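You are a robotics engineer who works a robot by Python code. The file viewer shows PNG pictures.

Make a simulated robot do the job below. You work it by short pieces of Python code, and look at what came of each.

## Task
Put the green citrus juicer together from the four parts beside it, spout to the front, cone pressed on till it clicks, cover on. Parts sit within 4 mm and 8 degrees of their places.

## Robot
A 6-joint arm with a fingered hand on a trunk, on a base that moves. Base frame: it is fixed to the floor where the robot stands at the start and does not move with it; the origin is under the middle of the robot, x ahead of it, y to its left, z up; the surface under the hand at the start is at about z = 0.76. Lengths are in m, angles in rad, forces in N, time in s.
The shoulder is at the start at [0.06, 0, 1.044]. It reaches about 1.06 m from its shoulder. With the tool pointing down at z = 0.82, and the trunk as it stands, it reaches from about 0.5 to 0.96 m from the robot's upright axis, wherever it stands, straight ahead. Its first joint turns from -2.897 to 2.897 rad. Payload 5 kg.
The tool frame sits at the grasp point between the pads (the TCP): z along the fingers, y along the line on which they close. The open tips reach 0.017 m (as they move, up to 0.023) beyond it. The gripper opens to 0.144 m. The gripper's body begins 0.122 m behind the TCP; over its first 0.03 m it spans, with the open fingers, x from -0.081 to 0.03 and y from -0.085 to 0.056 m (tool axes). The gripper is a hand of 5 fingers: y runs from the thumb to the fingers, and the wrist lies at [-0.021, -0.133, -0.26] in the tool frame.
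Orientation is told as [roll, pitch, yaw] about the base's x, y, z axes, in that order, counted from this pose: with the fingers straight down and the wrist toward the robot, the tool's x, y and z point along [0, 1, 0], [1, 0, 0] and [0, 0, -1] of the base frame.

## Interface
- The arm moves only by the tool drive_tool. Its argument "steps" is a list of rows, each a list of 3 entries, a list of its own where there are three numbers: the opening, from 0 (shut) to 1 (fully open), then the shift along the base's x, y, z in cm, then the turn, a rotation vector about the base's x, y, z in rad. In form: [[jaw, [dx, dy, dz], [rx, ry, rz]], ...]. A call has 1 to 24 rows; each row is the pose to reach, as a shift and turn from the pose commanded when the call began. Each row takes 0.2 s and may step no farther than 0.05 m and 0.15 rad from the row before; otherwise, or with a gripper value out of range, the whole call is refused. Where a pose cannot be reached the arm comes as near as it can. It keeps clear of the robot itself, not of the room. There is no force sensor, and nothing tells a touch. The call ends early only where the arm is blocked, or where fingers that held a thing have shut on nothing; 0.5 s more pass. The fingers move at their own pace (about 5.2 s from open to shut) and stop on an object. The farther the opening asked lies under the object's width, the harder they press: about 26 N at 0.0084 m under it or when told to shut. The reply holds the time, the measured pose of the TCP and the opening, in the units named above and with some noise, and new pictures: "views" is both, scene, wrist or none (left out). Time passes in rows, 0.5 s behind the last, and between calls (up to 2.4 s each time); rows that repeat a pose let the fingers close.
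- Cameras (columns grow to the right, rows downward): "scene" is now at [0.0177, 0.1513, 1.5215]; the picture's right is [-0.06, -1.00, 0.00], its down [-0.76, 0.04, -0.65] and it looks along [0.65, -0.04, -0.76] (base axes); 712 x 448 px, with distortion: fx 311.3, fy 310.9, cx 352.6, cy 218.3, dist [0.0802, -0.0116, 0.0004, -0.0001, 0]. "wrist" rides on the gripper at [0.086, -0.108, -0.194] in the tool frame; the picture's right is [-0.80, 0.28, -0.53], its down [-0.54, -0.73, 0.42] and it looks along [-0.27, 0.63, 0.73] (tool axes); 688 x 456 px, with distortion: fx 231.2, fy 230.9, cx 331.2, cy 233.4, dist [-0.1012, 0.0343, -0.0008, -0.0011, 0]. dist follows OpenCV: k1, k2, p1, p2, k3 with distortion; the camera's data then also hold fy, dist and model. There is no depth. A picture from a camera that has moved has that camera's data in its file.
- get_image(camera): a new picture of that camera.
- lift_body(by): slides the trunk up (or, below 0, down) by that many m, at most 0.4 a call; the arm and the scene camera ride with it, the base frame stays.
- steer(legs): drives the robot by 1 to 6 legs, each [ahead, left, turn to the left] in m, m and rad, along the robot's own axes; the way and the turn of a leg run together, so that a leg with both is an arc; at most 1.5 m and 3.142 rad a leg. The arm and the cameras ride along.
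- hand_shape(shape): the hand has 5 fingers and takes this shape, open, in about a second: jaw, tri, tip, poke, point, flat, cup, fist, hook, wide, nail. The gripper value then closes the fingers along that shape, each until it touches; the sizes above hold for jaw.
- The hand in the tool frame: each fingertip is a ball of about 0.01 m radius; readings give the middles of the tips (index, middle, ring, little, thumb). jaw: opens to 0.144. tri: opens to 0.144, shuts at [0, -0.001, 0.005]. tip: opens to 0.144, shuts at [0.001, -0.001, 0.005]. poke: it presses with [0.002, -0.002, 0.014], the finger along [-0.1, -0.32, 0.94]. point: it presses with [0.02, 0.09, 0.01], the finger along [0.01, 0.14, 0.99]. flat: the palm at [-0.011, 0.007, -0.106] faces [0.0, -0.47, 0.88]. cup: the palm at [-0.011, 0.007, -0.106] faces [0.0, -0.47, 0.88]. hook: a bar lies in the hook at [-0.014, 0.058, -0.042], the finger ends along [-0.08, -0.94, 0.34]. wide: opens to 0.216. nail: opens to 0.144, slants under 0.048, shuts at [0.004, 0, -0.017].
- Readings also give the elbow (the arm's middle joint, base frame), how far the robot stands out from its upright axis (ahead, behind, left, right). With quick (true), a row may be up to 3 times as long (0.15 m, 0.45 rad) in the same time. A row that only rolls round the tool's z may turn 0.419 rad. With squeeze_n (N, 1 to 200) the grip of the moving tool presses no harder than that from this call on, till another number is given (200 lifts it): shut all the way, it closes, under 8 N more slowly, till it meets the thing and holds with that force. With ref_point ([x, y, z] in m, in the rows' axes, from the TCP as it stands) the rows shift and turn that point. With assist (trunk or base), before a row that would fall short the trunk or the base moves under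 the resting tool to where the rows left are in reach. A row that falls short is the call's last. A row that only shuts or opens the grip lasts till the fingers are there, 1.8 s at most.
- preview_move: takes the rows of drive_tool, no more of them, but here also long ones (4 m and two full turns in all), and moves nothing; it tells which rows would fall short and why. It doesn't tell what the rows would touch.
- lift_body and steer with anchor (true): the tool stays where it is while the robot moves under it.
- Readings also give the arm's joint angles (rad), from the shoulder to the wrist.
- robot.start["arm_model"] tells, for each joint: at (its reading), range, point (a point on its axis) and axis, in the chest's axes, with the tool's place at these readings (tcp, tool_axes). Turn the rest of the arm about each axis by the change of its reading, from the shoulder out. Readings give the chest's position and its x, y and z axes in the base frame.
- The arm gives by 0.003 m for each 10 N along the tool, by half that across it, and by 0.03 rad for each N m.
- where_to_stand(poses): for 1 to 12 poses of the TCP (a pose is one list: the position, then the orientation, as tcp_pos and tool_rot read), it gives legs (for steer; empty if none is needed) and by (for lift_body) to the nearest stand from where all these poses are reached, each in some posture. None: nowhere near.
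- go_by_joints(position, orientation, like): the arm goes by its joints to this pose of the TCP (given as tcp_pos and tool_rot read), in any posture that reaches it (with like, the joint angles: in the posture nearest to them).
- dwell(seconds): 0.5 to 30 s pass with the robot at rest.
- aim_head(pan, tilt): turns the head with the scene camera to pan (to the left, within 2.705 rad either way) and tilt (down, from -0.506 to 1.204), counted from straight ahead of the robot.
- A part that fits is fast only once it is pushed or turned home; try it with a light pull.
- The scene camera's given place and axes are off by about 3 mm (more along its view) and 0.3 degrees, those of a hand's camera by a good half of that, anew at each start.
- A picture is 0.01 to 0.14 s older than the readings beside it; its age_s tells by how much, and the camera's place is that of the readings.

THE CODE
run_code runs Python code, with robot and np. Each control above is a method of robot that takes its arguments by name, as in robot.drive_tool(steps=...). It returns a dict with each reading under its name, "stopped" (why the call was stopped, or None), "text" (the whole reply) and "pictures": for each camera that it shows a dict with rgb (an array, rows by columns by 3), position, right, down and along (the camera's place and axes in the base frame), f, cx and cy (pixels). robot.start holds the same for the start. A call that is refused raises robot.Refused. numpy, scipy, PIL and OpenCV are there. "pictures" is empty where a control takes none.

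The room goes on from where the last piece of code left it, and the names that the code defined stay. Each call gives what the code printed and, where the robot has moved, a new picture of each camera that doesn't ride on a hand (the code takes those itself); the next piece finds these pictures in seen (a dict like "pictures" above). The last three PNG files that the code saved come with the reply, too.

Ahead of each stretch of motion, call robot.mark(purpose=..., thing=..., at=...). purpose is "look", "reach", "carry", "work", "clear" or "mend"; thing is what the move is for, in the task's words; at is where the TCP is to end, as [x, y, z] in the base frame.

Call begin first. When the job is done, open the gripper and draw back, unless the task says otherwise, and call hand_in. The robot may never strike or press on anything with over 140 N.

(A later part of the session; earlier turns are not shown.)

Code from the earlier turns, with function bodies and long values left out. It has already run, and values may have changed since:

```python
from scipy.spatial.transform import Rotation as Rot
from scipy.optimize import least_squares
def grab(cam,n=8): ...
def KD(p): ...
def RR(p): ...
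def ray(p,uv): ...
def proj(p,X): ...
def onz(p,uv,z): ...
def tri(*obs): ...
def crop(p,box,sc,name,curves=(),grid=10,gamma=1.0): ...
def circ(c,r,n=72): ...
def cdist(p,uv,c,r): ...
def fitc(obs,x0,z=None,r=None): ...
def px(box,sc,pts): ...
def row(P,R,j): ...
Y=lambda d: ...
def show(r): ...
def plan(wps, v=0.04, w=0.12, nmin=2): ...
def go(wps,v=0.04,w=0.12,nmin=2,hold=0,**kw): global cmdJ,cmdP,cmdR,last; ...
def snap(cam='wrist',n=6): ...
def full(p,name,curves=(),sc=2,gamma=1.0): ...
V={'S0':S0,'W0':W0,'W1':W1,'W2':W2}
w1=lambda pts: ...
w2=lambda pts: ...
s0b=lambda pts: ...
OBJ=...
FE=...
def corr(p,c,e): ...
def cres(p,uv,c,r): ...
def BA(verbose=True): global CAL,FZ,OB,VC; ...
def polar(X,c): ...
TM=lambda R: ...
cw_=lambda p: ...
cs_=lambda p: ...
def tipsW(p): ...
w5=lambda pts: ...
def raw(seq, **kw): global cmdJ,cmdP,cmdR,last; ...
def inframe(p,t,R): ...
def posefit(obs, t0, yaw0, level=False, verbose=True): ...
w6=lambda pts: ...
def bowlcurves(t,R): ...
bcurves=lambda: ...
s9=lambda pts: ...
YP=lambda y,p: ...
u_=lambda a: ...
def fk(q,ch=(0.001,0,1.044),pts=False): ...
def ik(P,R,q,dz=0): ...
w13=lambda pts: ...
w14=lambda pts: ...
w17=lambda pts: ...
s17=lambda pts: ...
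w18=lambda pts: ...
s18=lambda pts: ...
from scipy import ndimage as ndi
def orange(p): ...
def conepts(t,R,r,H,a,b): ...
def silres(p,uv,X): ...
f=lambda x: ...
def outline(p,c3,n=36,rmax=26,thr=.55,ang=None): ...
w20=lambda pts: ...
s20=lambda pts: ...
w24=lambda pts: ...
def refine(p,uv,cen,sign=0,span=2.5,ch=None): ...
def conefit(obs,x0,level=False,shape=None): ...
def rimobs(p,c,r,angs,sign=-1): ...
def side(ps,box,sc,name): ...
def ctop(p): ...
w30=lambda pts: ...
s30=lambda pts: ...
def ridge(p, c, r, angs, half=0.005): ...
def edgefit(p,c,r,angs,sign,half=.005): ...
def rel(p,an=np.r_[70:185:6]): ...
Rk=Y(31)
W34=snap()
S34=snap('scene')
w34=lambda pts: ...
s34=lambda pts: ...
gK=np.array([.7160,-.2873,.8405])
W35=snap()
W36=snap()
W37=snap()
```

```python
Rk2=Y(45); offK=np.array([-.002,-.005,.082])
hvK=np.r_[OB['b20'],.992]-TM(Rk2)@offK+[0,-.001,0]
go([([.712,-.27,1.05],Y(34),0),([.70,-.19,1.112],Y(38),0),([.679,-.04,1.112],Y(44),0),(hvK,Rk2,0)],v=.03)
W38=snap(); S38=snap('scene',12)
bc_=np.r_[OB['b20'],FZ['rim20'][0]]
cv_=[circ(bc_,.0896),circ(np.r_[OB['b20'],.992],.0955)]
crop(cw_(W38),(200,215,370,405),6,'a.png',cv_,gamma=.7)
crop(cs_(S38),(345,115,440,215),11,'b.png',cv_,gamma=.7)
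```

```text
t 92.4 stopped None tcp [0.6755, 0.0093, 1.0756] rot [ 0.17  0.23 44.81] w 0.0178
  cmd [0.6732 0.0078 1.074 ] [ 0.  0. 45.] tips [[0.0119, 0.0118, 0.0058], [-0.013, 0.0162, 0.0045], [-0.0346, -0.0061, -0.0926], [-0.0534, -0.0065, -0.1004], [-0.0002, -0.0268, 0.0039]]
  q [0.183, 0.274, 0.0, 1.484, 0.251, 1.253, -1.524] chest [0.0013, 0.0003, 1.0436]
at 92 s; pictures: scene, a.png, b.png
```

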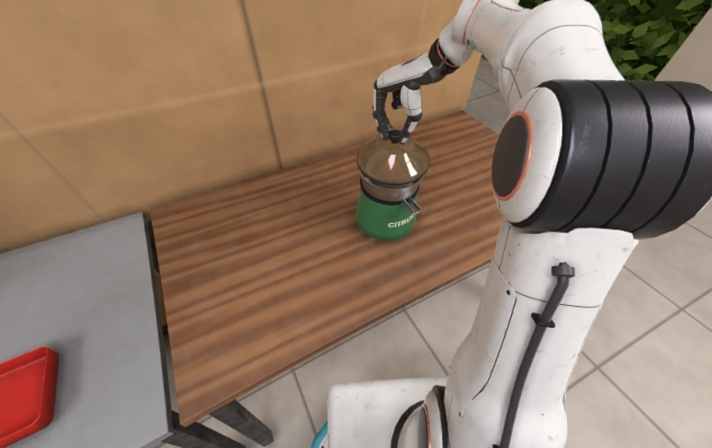

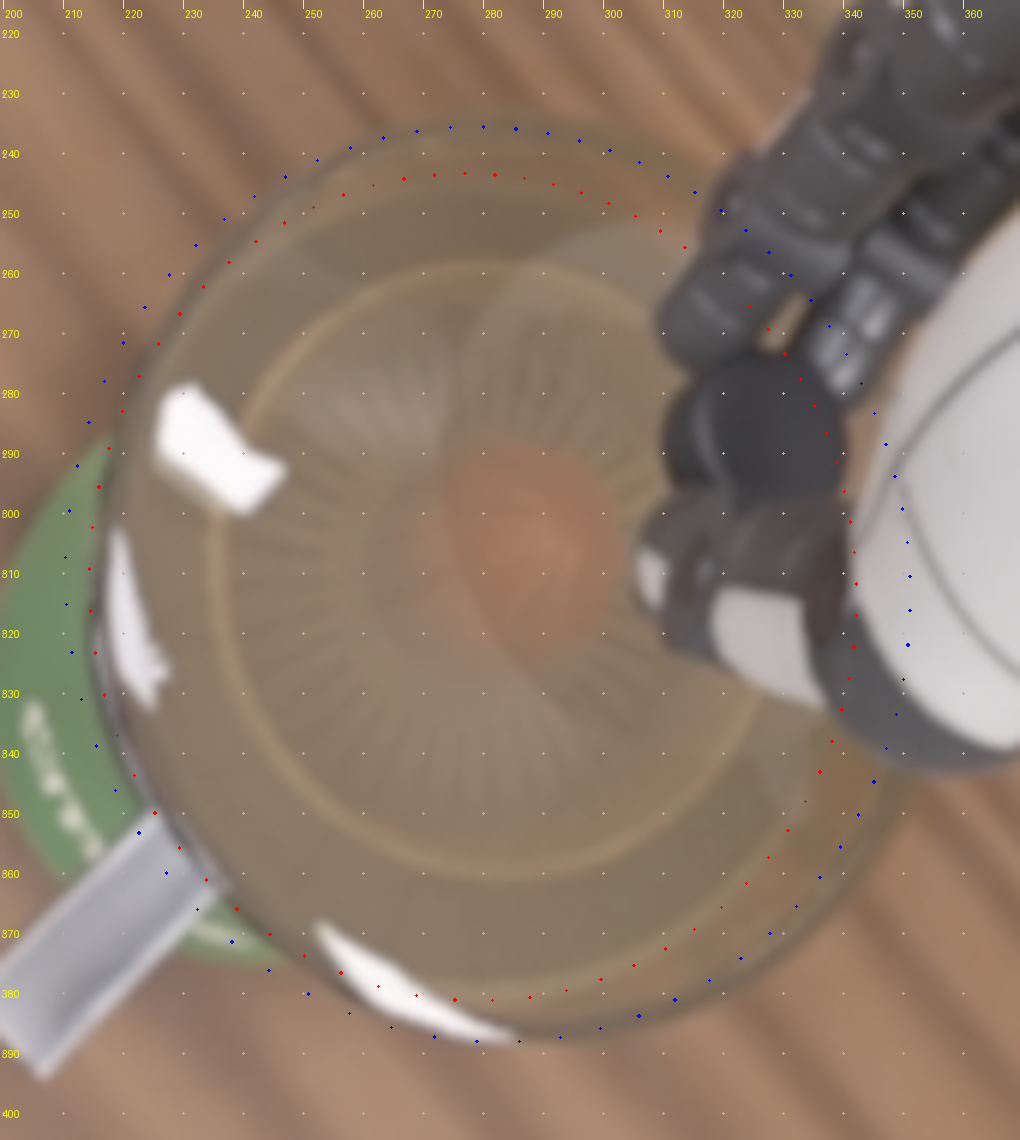

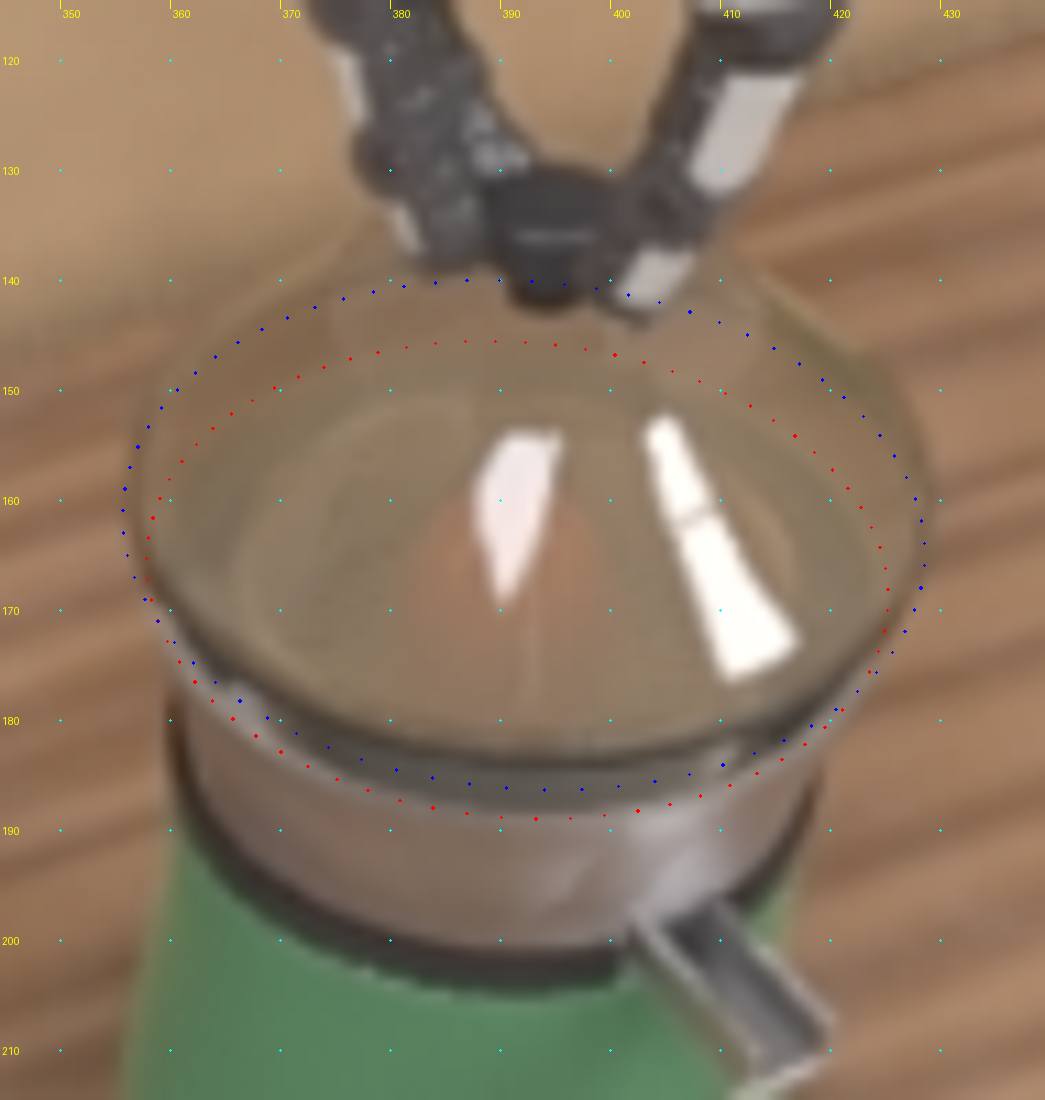

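```python
def enh(p,box,sc,name,curves=(),lo=2,hi=93):
    q=dict(p); x0,y0,x1,y1=box; a=p['rgb'][y0:y1,x0:x1].reshape(-1,3); l=np.percentile(a,lo,axis=0); h=np.percentile(a,hi,axis=0)
    q['rgb']=np.clip((p['rgb']-l)/(h-l),0,1)*255; crop(q,box,sc,name,curves,grid=0)
enh(W38,(200,215,370,405),6,'a.png',lo=12,hi=92); enh(S38,(345,115,440,215),11,'b.png',lo=8)
```

```text
at 92 s; pictures: a.png, b.png
```

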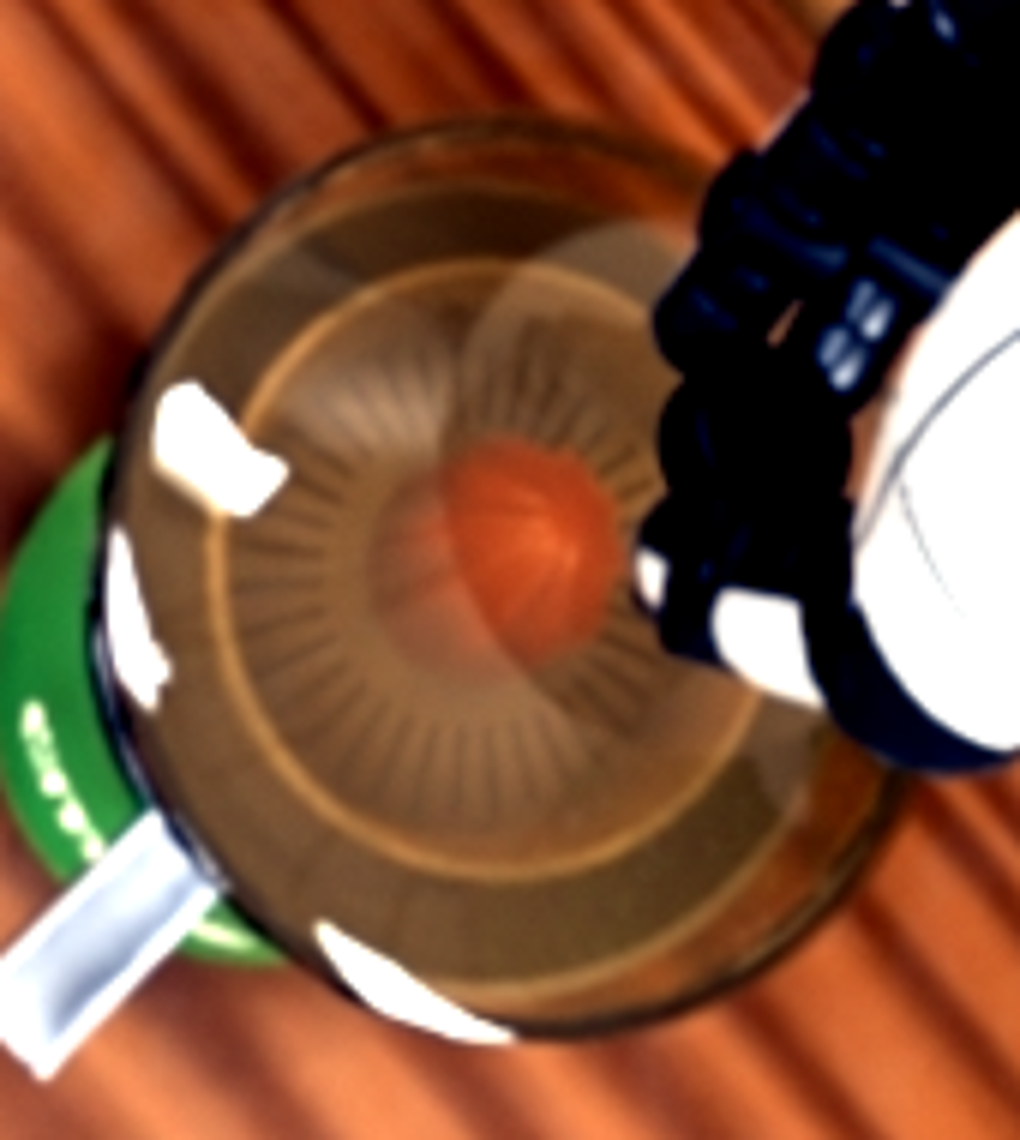

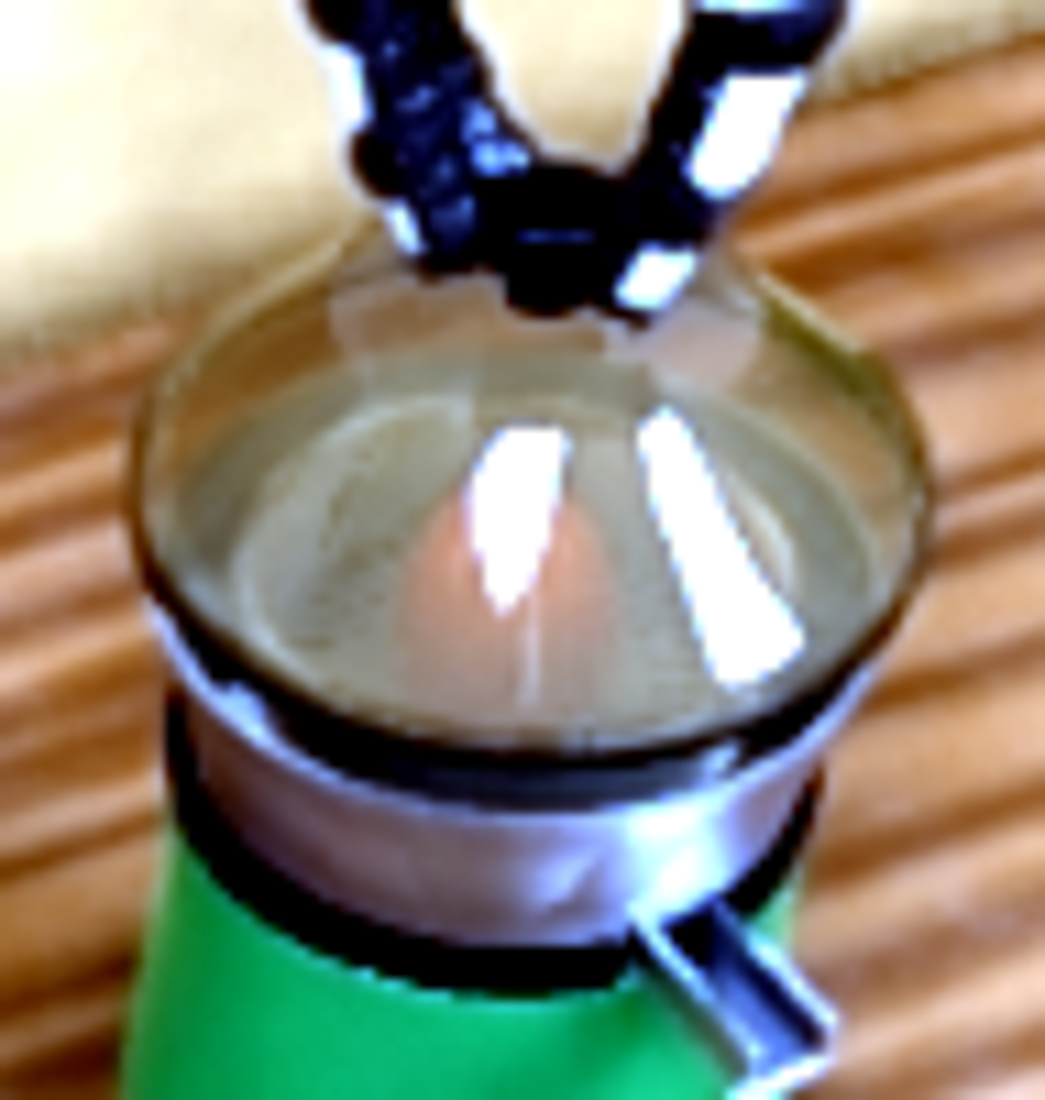

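```python
V['W38']=W38; V['S38']=S38
w38=lambda pts:px((200,215),6,pts); s38=lambda pts:px((345,115),11,pts)
FE['rim20'][3]['W38']=w38([(460,174),(550,184),(370,190),(500,1004),(600,990),(700,935),(770,870),(815,800),(100,660),(112,720)])
FE['rim20'][3]['S38']=s38([(175,655),(240,725),(340,782),(450,811),(560,819),(680,802),(790,755),(855,690)])
OBJ['s38']=[.672,.005]
FE['srim38']=['s38',.976,.0685,{'W38':w38([(205,570),(250,398),(330,303),(480,256),(600,280),(225,700),(300,805),(400,866),(500,884),(620,858),(720,778)])}]
FE.pop('srim38')
BA(False); print('bowl',np.round(OB['b20'],4),FZ['rim20'],'base',np.round(OB['base'],4))
print('strainer',fitc([(VC['W38'],w38([(205,570),(250,398),(330,303),(480,256),(600,280),(225,700),(300,805),(400,866),(500,884),(620,858),(720,778)]))],[.672,.005,.9765,.0685],z=.9765))
ow=w38([(500,112),(400,125),(310,170),(225,245),(155,345),(112,470),(620,130),(700,167),(560,1041),(660,1023),(760,975),(840,902),(900,810),(300,955),(240,900)])
os_=s38([(127,480),(138,555),(185,635),(290,718),(420,760),(550,771),(680,757),(800,708),(885,632),(935,520),(922,440),(145,415)])
fw=w38([(442,470),(460,370),(520,270),(620,222),(470,590),(540,680)])
def covfit(sil,flat,knob,x0,level=False,hs=.008):
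    def f(x):
        R=Rot.from_rotvec([x[3],x[4],0]); X=x[:3]+R.apply(np.r_[circ([0,0,0],x[5],180),circ([0,0,hs],x[5],180)])
        o=[silres(p,np.array(uv),X) for p,uv in sil]
        o+=[cres(inframe(p,x[:3],R),uv,[0,0,.0555],.049) for p,uv in flat]
        o+=[2*(proj(p,x[:3]+R.apply([0,0,.0825]))[0]-uv[0]) for p,uv in knob]
        return np.concatenate(o+[x[3:5]*(1e4 if level else 1)])
    s=least_squares(f,np.r_[x0,0,0,.095],x_scale=[.001]*3+[.02]*2+[.001],loss='soft_l1'); x=s.x
    print('cover',np.round(x[:3],4),'tilt',np.round(np.degrees(x[3:5]),1),'r',round(x[5],4),'rms',round(np.sqrt(np.mean(s.fun**2)),2)); return x
for hs in (.003,.008):
    xk=covfit([(VC['W38'],ow),(VC['S38'],os_)],[(VC['W38'],fw)],[(VC['S38'],s38([(555,202)]))],[.673,.004,.993],hs=hs)
    covfit([(VC[k],FE['cskirt'][3][k]+FE['cskirt2'][3][k]) for k in ('W34','S34')],[(VC['W34'],FE['cflat'][3]['W34'])],[(VC[k],FE['knob'][3][k]) for k in ('W34','S34')],[.713,-.287,.76],hs=hs)
```

```text
bowl [0.6712 0.0038] [0.97767862 0.08970213] base [0.6714 0.0038]
strainer (array([0.6706, 0.0046, 0.9765, 0.0687]), 0.34)
cover [0.6766 0.0034 0.9958] tilt [-0.6 -1.8] r 0.0956 rms 0.52
cover [ 0.7142 -0.2866  0.7622] tilt [ 0.3 -1.4] r 0.0958 rms 1.09
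cover [0.6754 0.0034 0.9944] tilt [-0.7 -0.5] r 0.0946 rms 0.46
cover [ 0.7129 -0.2864  0.7618] tilt [ 0.6 -0.3] r 0.0946 rms 0.9
at 92 s; pictures: none, as the robot has not moved
```

```python
go([([.6703,.0085,1.063],Rk2,0)],v=.004)
W39=snap(); S39=snap('scene',12)
p=cw_(W39)
print(edgefit(p,np.r_[OB['b20'],.9765],.0685,np.r_[50:105:6,135:290:6],-1,.006), edgefit(VC['W38'],np.r_[OB['b20'],.9765],.0685,np.r_[50:105:6,135:290:6],-1,.006))
Xc=(xk[:3]-VC['W38']['position'])@RR(VC['W38']).T; print('cover now',p['position']+Xc@RR(p))
enh(p,(200,215,370,405),6,'a.png',[onz(p,ow,1)],lo=12,hi=92); enh(cs_(S39),(345,115,440,215),11,'b.png',[circ(np.r_[OB['b20'],.981],.0946)],lo=8)
```

```text
t 93.7 stopped None tcp [0.6716, 0.0106, 1.0646] rot [ 0.17  0.23 44.81] w 0.0178
  cmd [0.6703 0.0085 1.063 ] [ 0.  0. 45.] tips [[0.0119, 0.0118, 0.0058], [-0.013, 0.0162, 0.0045], [-0.0346, -0.0061, -0.0926], [-0.0534, -0.0065, -0.1004], [-0.0002, -0.0268, 0.0039]]
  q [0.182, 0.265, 0.0, 1.522, 0.272, 1.223, -1.531] chest [0.0013, 0.0004, 1.0436]
(array([0.67128099, 0.00416432, 0.06785454]), np.float64(0.9790881863471922)) (array([0.67077001, 0.00465156, 0.06790772]), np.float64(1.3337681346533115))
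cover now [0.67241796 0.00527704 0.98345929]
at 94 s; pictures: scene, a.png, b.png
```

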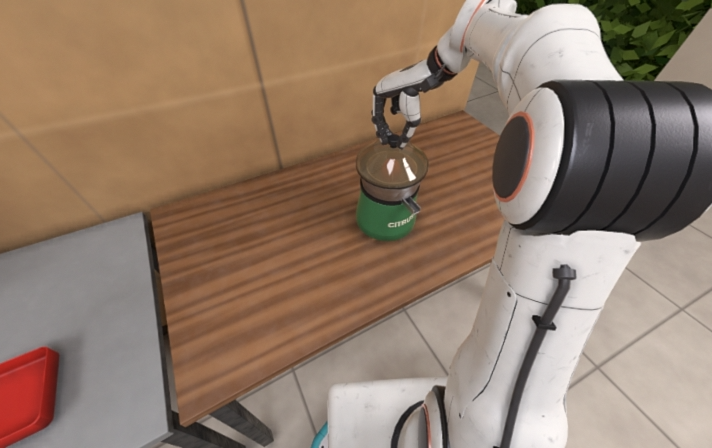

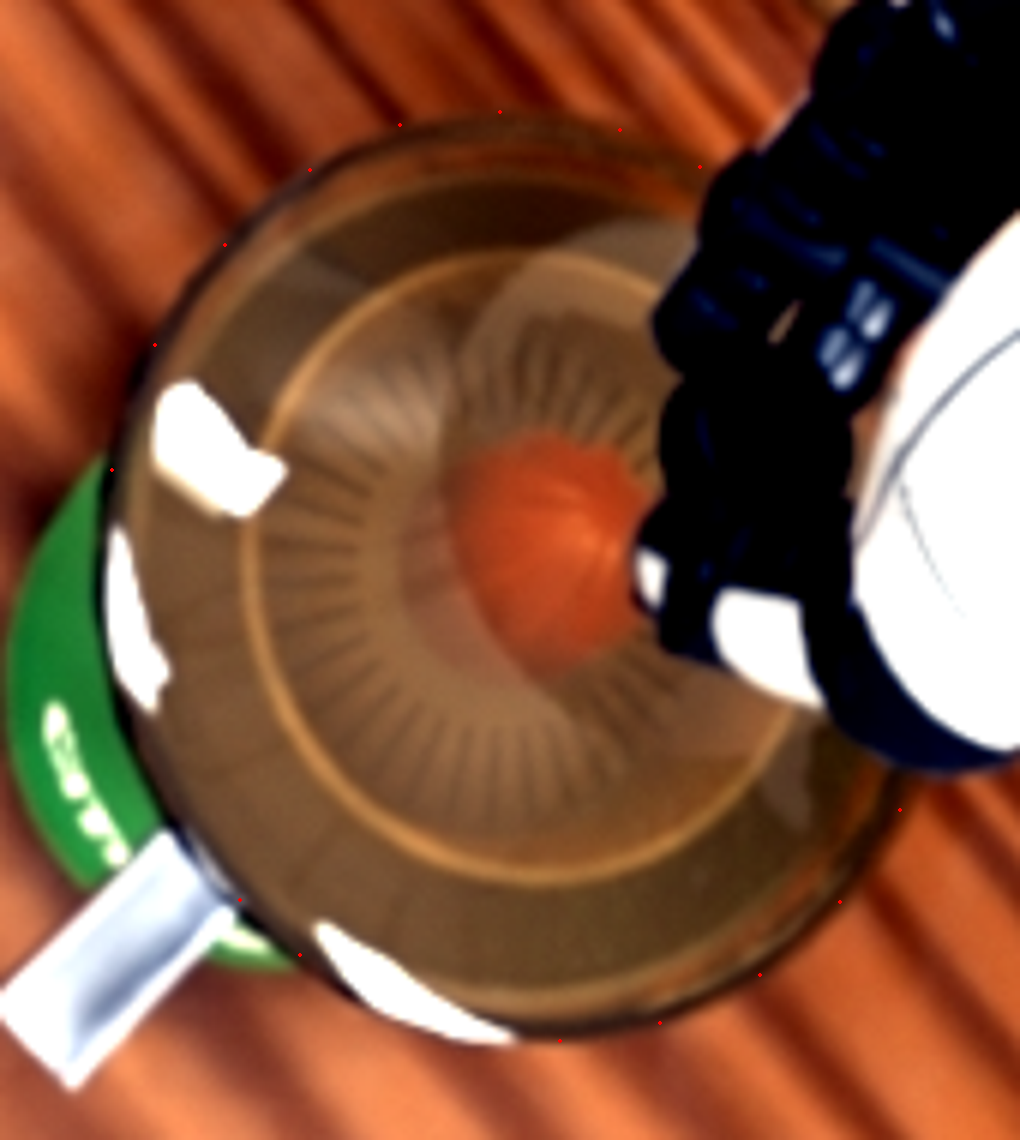

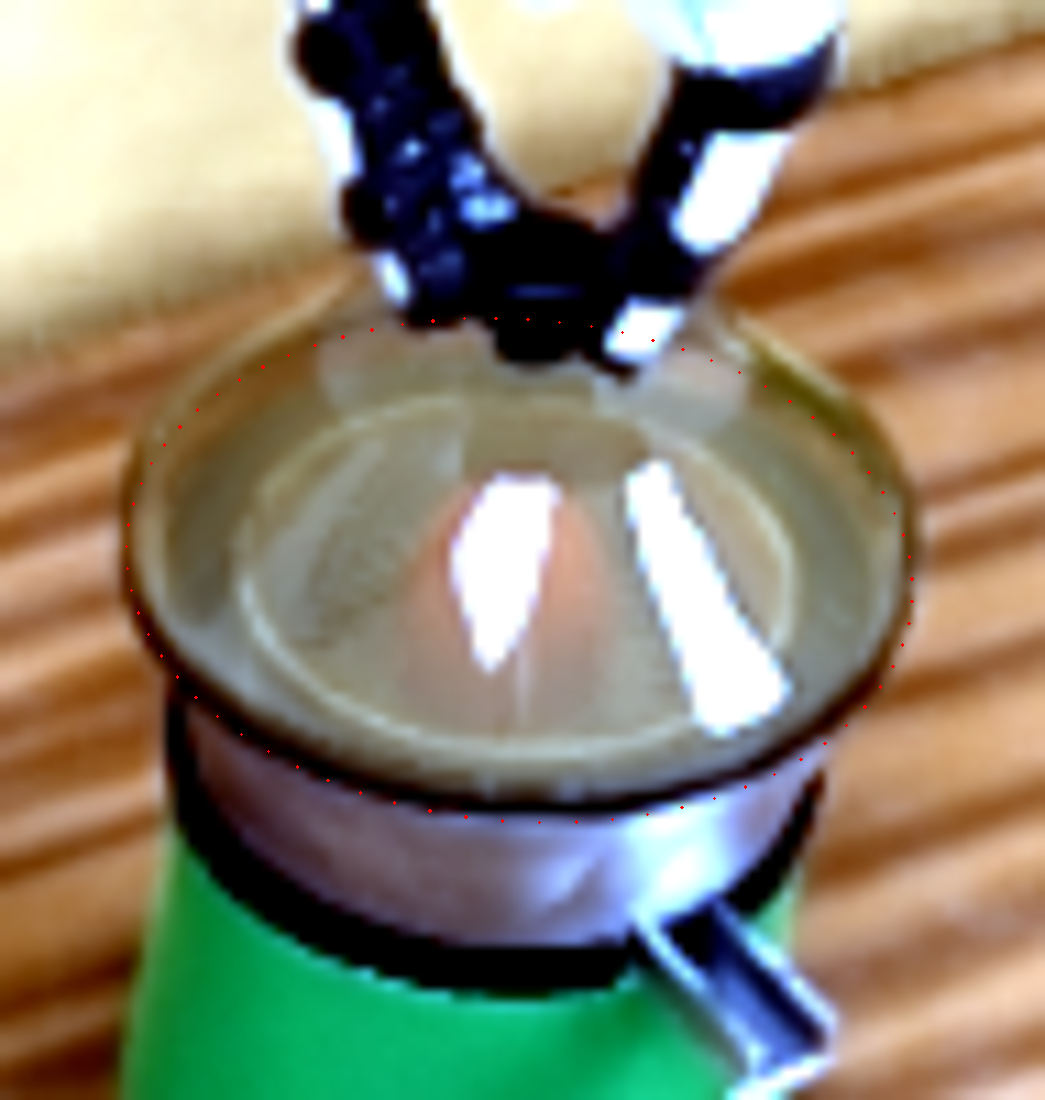

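```python
go([([.6697,.0073,1.061],Rk2,0),([.6697,.0073,1.049],Rk2,0)],v=.003)
W40=snap(); S40=snap('scene',12)
p=cw_(W40)
print(edgefit(p,np.r_[OB['b20'],.9765],.0685,np.r_[50:105:6,135:290:6],-1,.006))
print('cover now',p['position']+Xc@RR(p))
enh(p,(200,215,370,405),6,'a.png',[onz(p,ow,1)],lo=12,hi=92); enh(cs_(S40),(345,115,440,215),11,'b.png',[circ(np.r_[OB['b20'],.972],.0946)],lo=8)
```

```text
t 96.1 stopped None tcp [0.6685, 0.0078, 1.0506] rot [ 0.17  0.11 44.69] w 0.0183
  cmd [0.6697 0.0073 1.049 ] [ 0.  0. 45.] tips [[0.0128, 0.0123, 0.0059], [-0.013, 0.0162, 0.0045], [-0.0346, -0.0061, -0.0926], [-0.0534, -0.0065, -0.1004], [-0.0002, -0.0268, 0.0039]]
  q [0.188, 0.269, 0.0, 1.552, 0.295, 1.194, -1.55] chest [0.0012, 0.0004, 1.0436]
(array([0.6705652 , 0.00342777, 0.06794602]), np.float64(1.3838816375182512))
cover now [0.66948075 0.0017085  0.97009442]
at 96 s; pictures: scene, a.png, b.png
```

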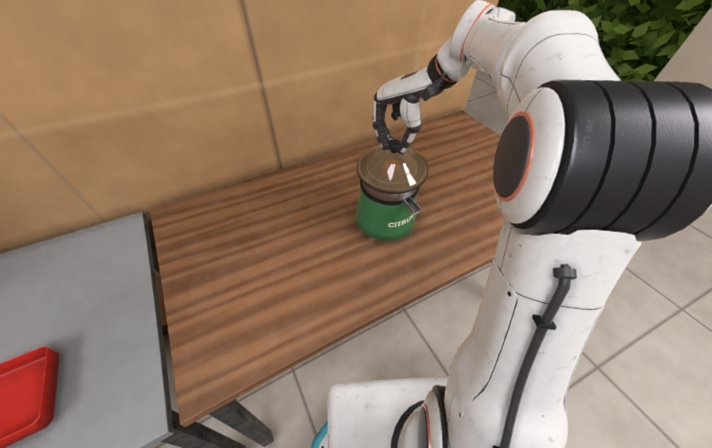

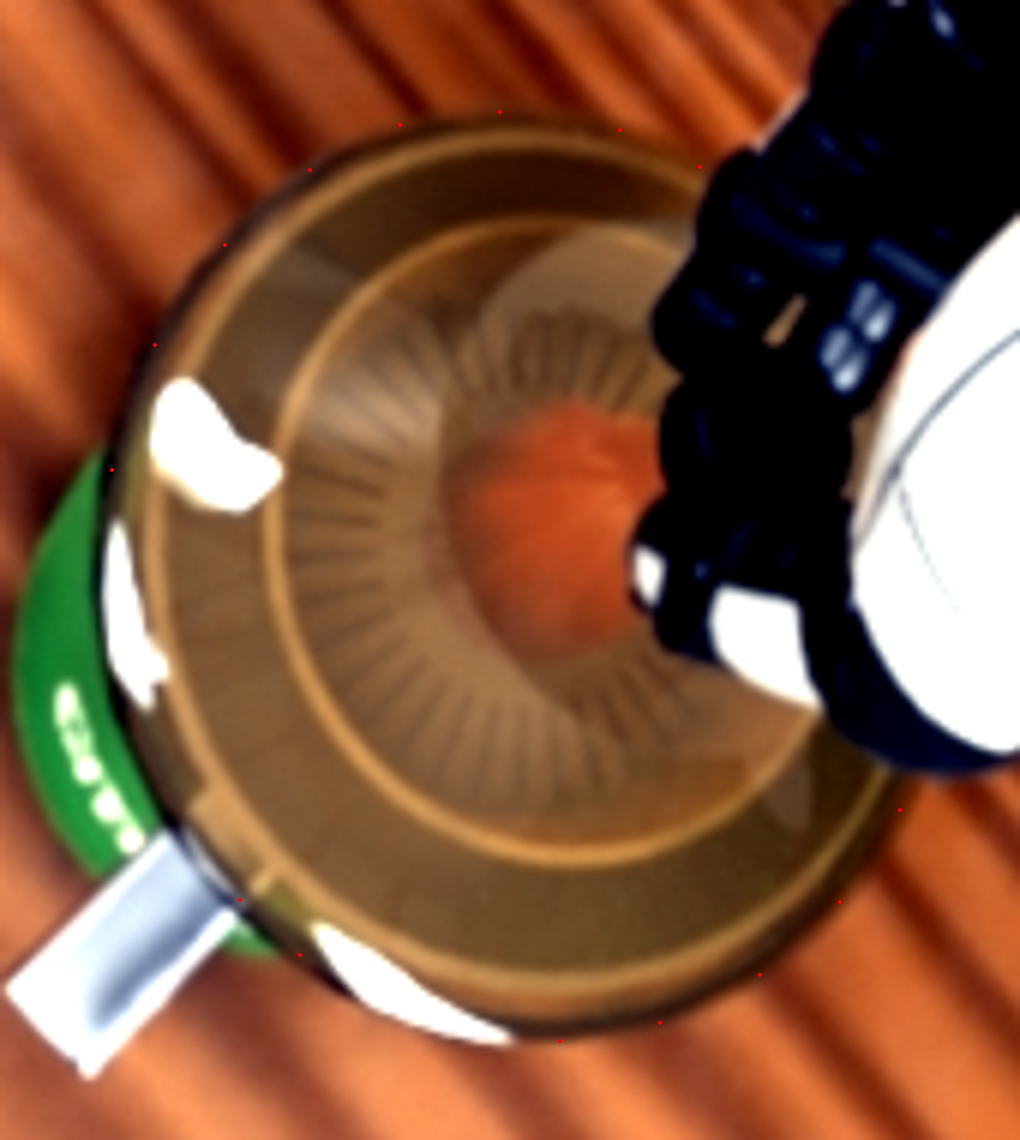

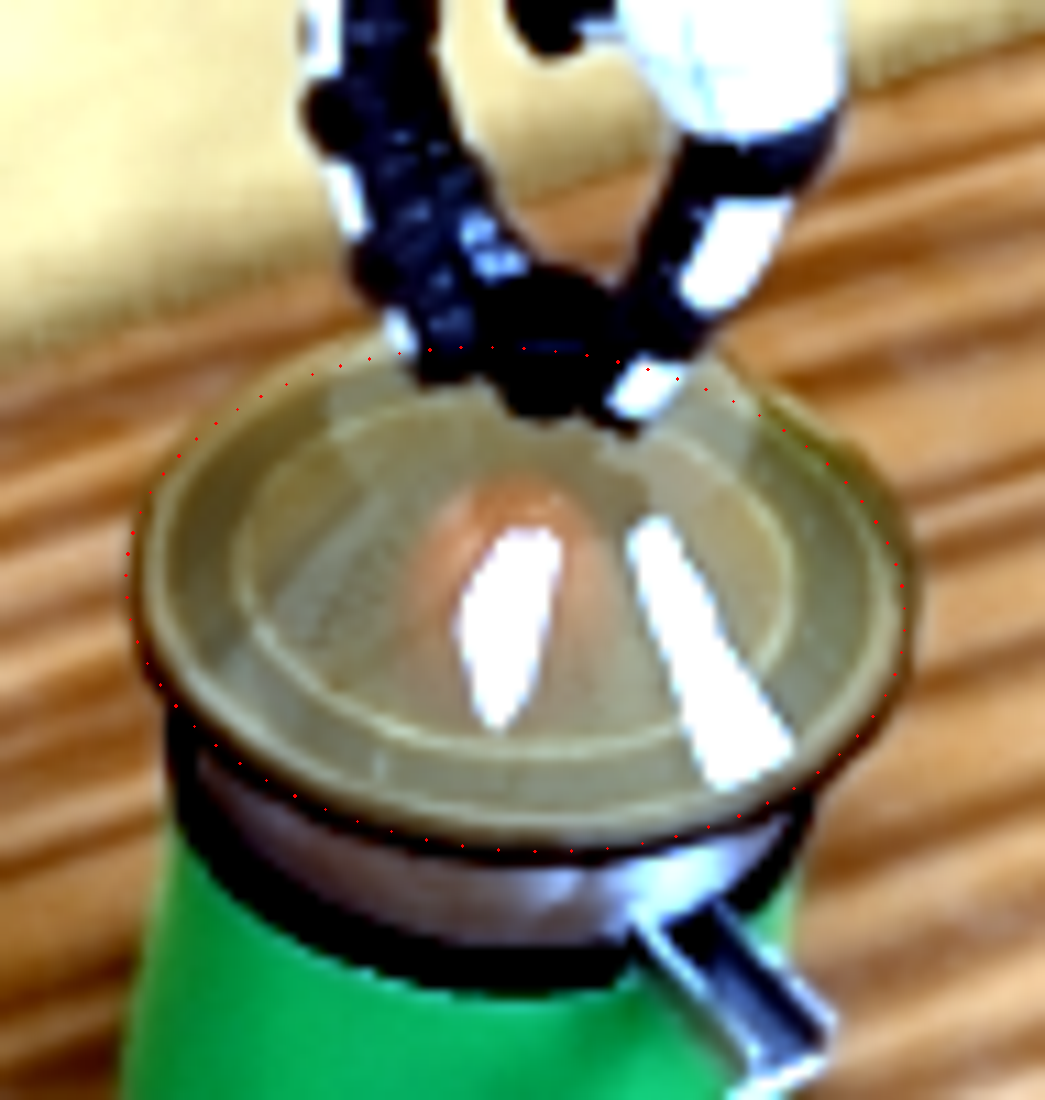

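```python
def ridgefit(p,c,r,angs,half=.005):
    rr,v=ridge(p,c,r,angs,half); e=rr[np.argmax(ndi.gaussian_filter1d(v,5,axis=1),1)]
    a=np.radians(angs); s=least_squares(lambda x:(x[0]*np.cos(a)+x[1]*np.sin(a)+x[2]-e)*1000,[0,0,r],loss='soft_l1',f_scale=.3)
    return np.round(np.r_[c[:2]+s.x[:2],s.x[2]],4),round(float(np.median(np.abs(s.fun))),2)
an_=np.r_[45:120:5,155:185:5,215:290:5]
print('bowl rim',ridgefit(cw_(W40),np.r_[OB['b20'],.9775],.0875,an_))
robot.mark(purpose='work',thing='cover',at=[.6705,.0095,1.048])
go([([.6708,.0090,1.0485],Rk2,0),([.6708,.0090,1.045],Rk2,0)],v=.0016)
W41=snap(); S41=snap('scene',12)
p=cw_(W41)
print('bowl rim',ridgefit(p,np.r_[OB['b20'],.9775],.0875,an_))
print('cover now',p['position']+Xc@RR(p))
enh(p,(200,215,370,405),6,'a.png',[onz(p,ow,1)],lo=12,hi=92); enh(cs_(S41),(345,115,440,215),11,'b.png',[circ(np.r_[OB['b20'],.969],.0946)],lo=8)
```

```text
bowl rim (array([0.6697, 0.0027, 0.0874]), 0.14)
t 97.4 stopped None tcp [0.6701, 0.0096, 1.0455] rot [ 0.29  0.11 44.81] w 0.0183
  cmd [0.6708 0.009  1.045 ] [ 0.  0. 45.] tips [[0.0127, 0.0119, 0.0055], [-0.013, 0.0162, 0.0045], [-0.0346, -0.0061, -0.0926], [-0.0534, -0.0065, -0.1004], [-0.0002, -0.0268, 0.0039]]
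  q [0.183, 0.272, 0.0, 1.557, 0.3, 1.182, -1.548] chest [0.0012, 0.0003, 1.0436]
bowl rim (array([0.6696, 0.0039, 0.0872]), 0.36)
cover now [0.67144898 0.00497298 0.96558052]
at 97 s; pictures: scene, a.png, b.png
```

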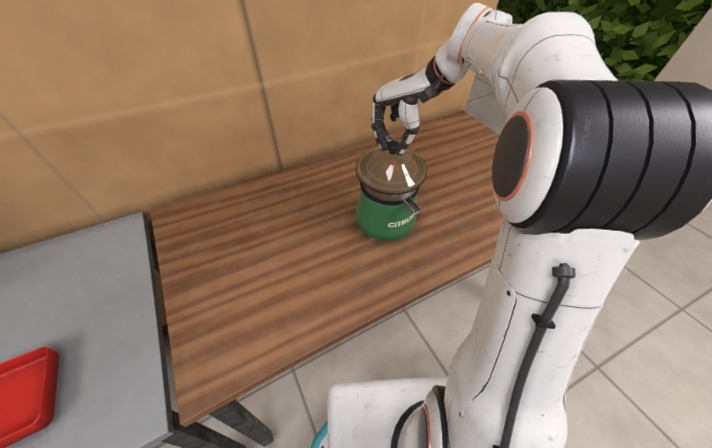

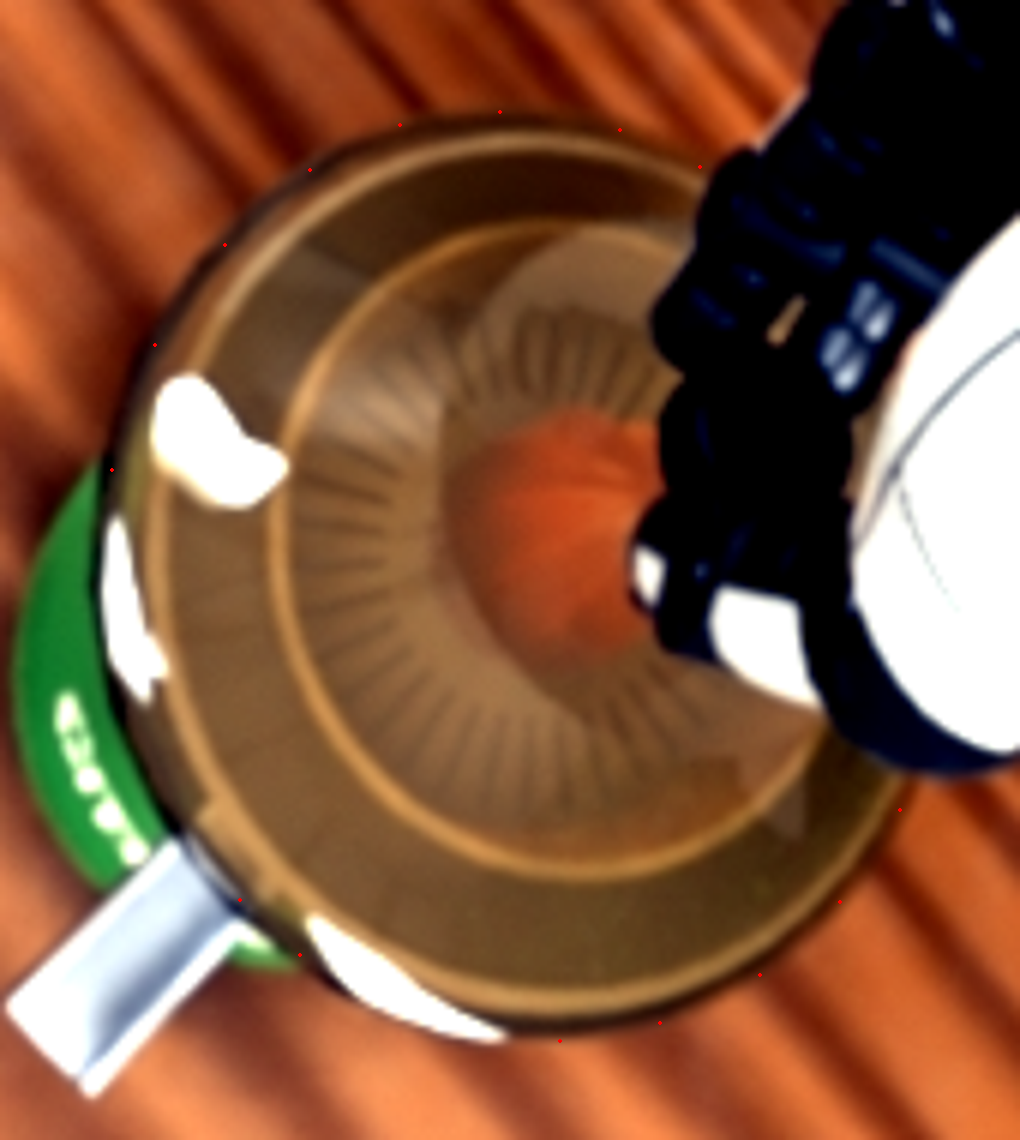

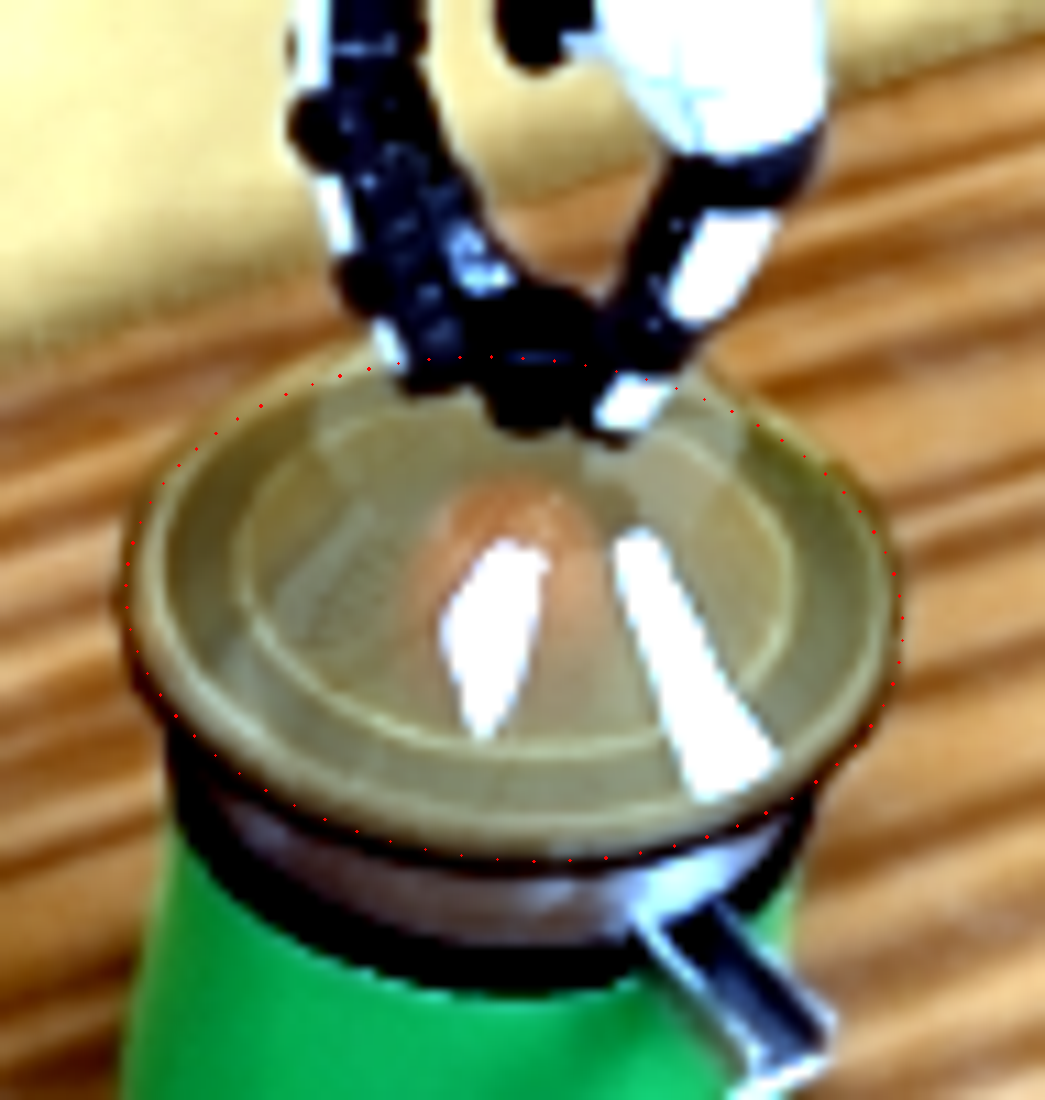

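```python
go([([.6706,.0083,1.0405],Rk2,0)],v=.0016)
W42=snap(); S42=snap('scene',12)
p=cw_(W42)
print('bowl rim',ridgefit(p,np.r_[OB['b20'],.9775],.0875,an_))
print('cover now',p['position']+Xc@RR(p))
enh(p,(200,215,370,405),6,'a.png',[onz(p,ow,1)],lo=12,hi=92); enh(cs_(S42),(345,115,440,215),11,'b.png',[circ(np.r_[OB['b20'],.965],.0946)],lo=8)
```

```text
t 98.3 stopped None tcp [0.6702, 0.0092, 1.045] rot [ 0.17  0.06 44.69] w 0.0188
  cmd [0.6706 0.0083 1.0405] [ 0.  0. 45.] tips [[0.0127, 0.0119, 0.0055], [-0.013, 0.0162, 0.0045], [-0.0346, -0.0061, -0.0926], [-0.0534, -0.0065, -0.1004], [-0.0002, -0.0268, 0.0039]]
  q [0.185, 0.272, 0.0, 1.559, 0.305, 1.18, -1.552] chest [0.0009, 0.0005, 1.0438]
bowl rim (array([0.67  , 0.004 , 0.0874]), 0.36)
cover now [0.67188497 0.00479341 0.96537962]
at 98 s; pictures: scene, a.png, b.png
```

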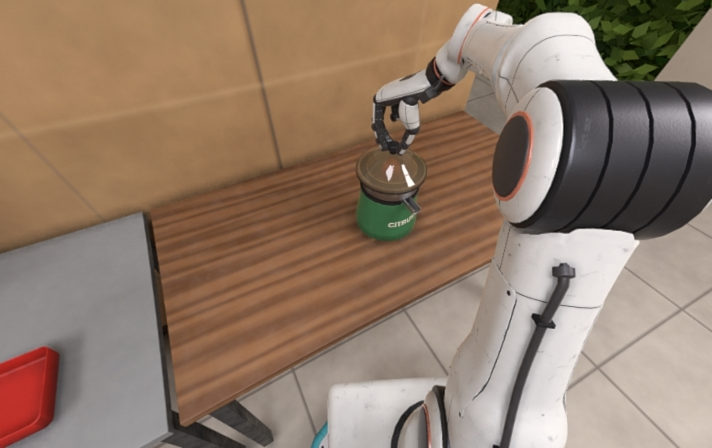

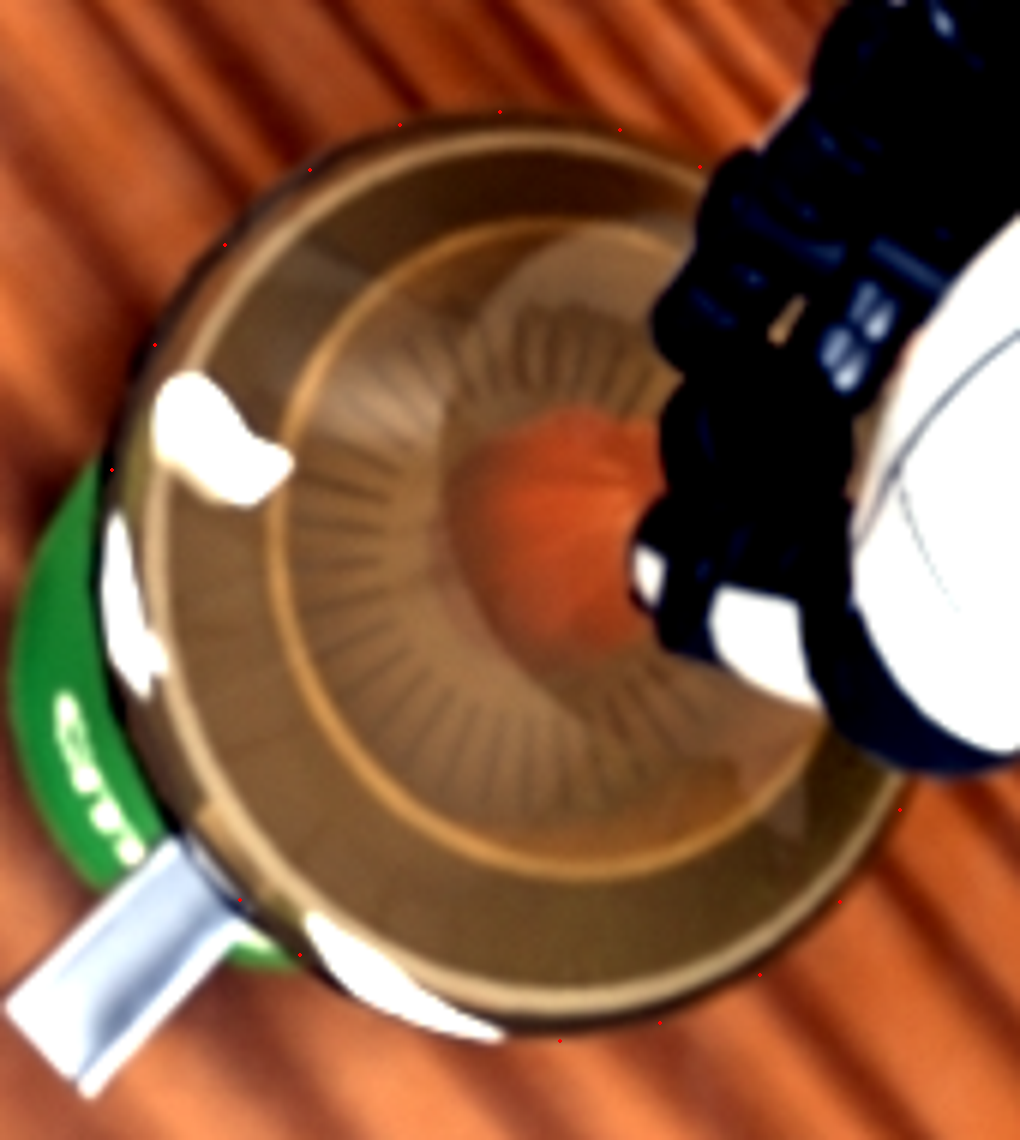

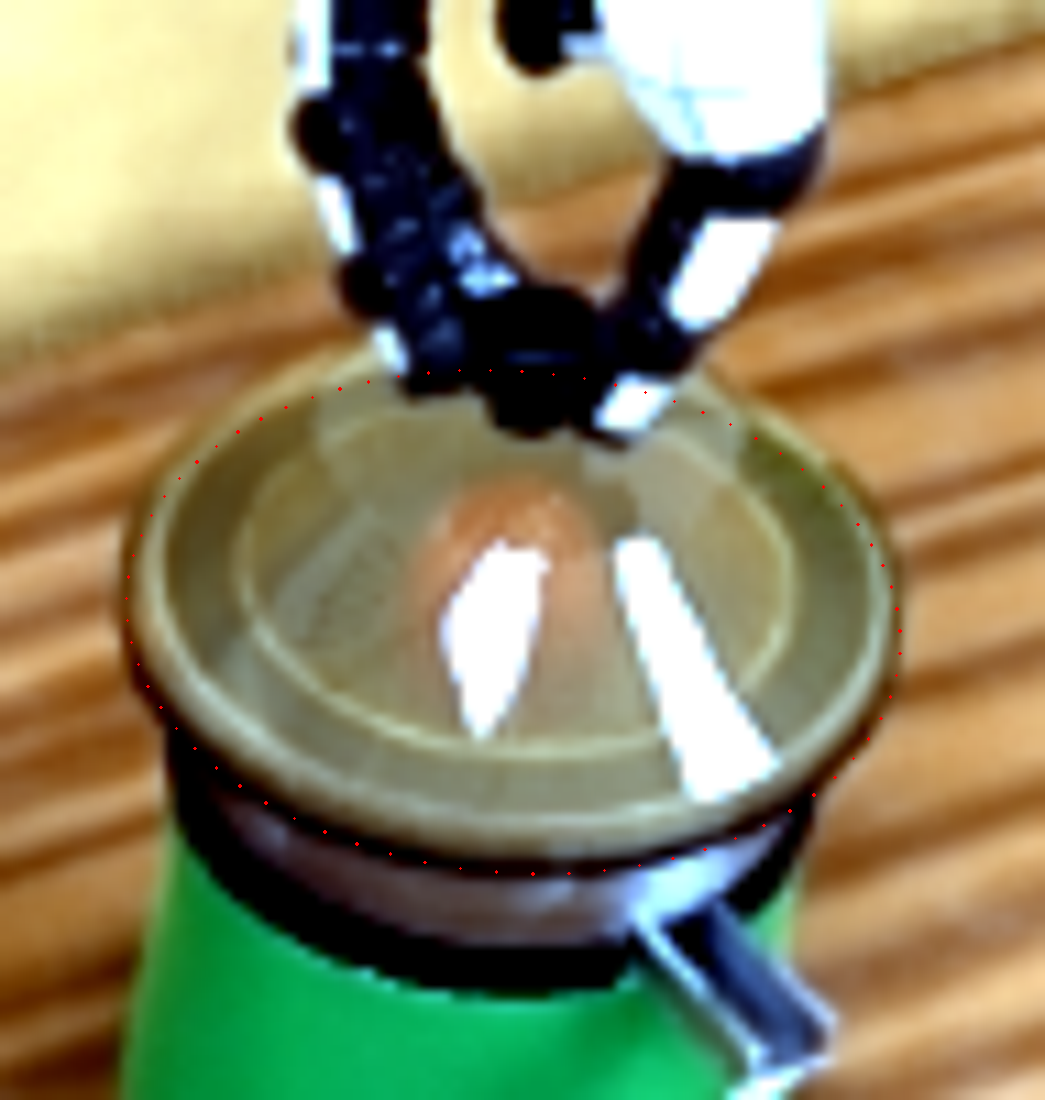

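```python
robot.mark(purpose='clear',thing='cover',at=[.60,-.24,1.14])
p0=np.array([.6704,.0085,1.0445])
raw([(p0+[0,0,z],Rk2,j) for z,j in [(-.001,0),(-.001,.33),(.006,.38),(.02,.42),(.04,.46),(.055,.5)]])
W43=snap()
go([([.65,-.06,1.135],Y(38),.7),([.60,-.24,1.14],Y(20),1.0)],v=.028)
S44=snap('scene',12); W44=snap()
crop(cw_(W43),(195,215,365,405),6,'a.png',gamma=.8,grid=0)
crop(cs_(S44),(340,125,445,245),9,'b.png',gamma=.8,grid=0)
full(W44,'c.png')
```

```text
t 101.0 stopped None tcp [0.6718, 0.0098, 1.0999] rot [ 0.11  0.29 44.69] w 0.0705
  cmd [0.6704 0.0085 1.0995] [ 0.  0. 45.] tips [[0.0118, 0.0465, 0.0062], [-0.0123, 0.046, 0.0053], [-0.0356, -0.0102, -0.079], [-0.0508, -0.0123, -0.0884], [0.0003, -0.0468, 0.0049]]
  q [0.187, 0.258, 0.0, 1.443, 0.216, 1.311, -1.511] chest [0.0012, 0.0004, 1.0436]
t 104.2 stopped None tcp [0.5999, -0.239, 1.1396] rot [ 0.06 -0.11 20.28] w 0.1438
  cmd [ 0.6  -0.24  1.14] [ 0.  0. 20.] tips [[0.0125, 0.0819, 0.0041], [-0.0122, 0.0825, 0.0045], [-0.0356, -0.0102, -0.079], [-0.0508, -0.0123, -0.0884], [0.0007, -0.0828, 0.0036]]
  q [0.628, 0.197, 0.0, 1.428, 0.175, 1.4, -1.511] chest [0.0009, -0.0002, 1.0436]
at 104 s; pictures: scene, a.png, b.png, c.png
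```

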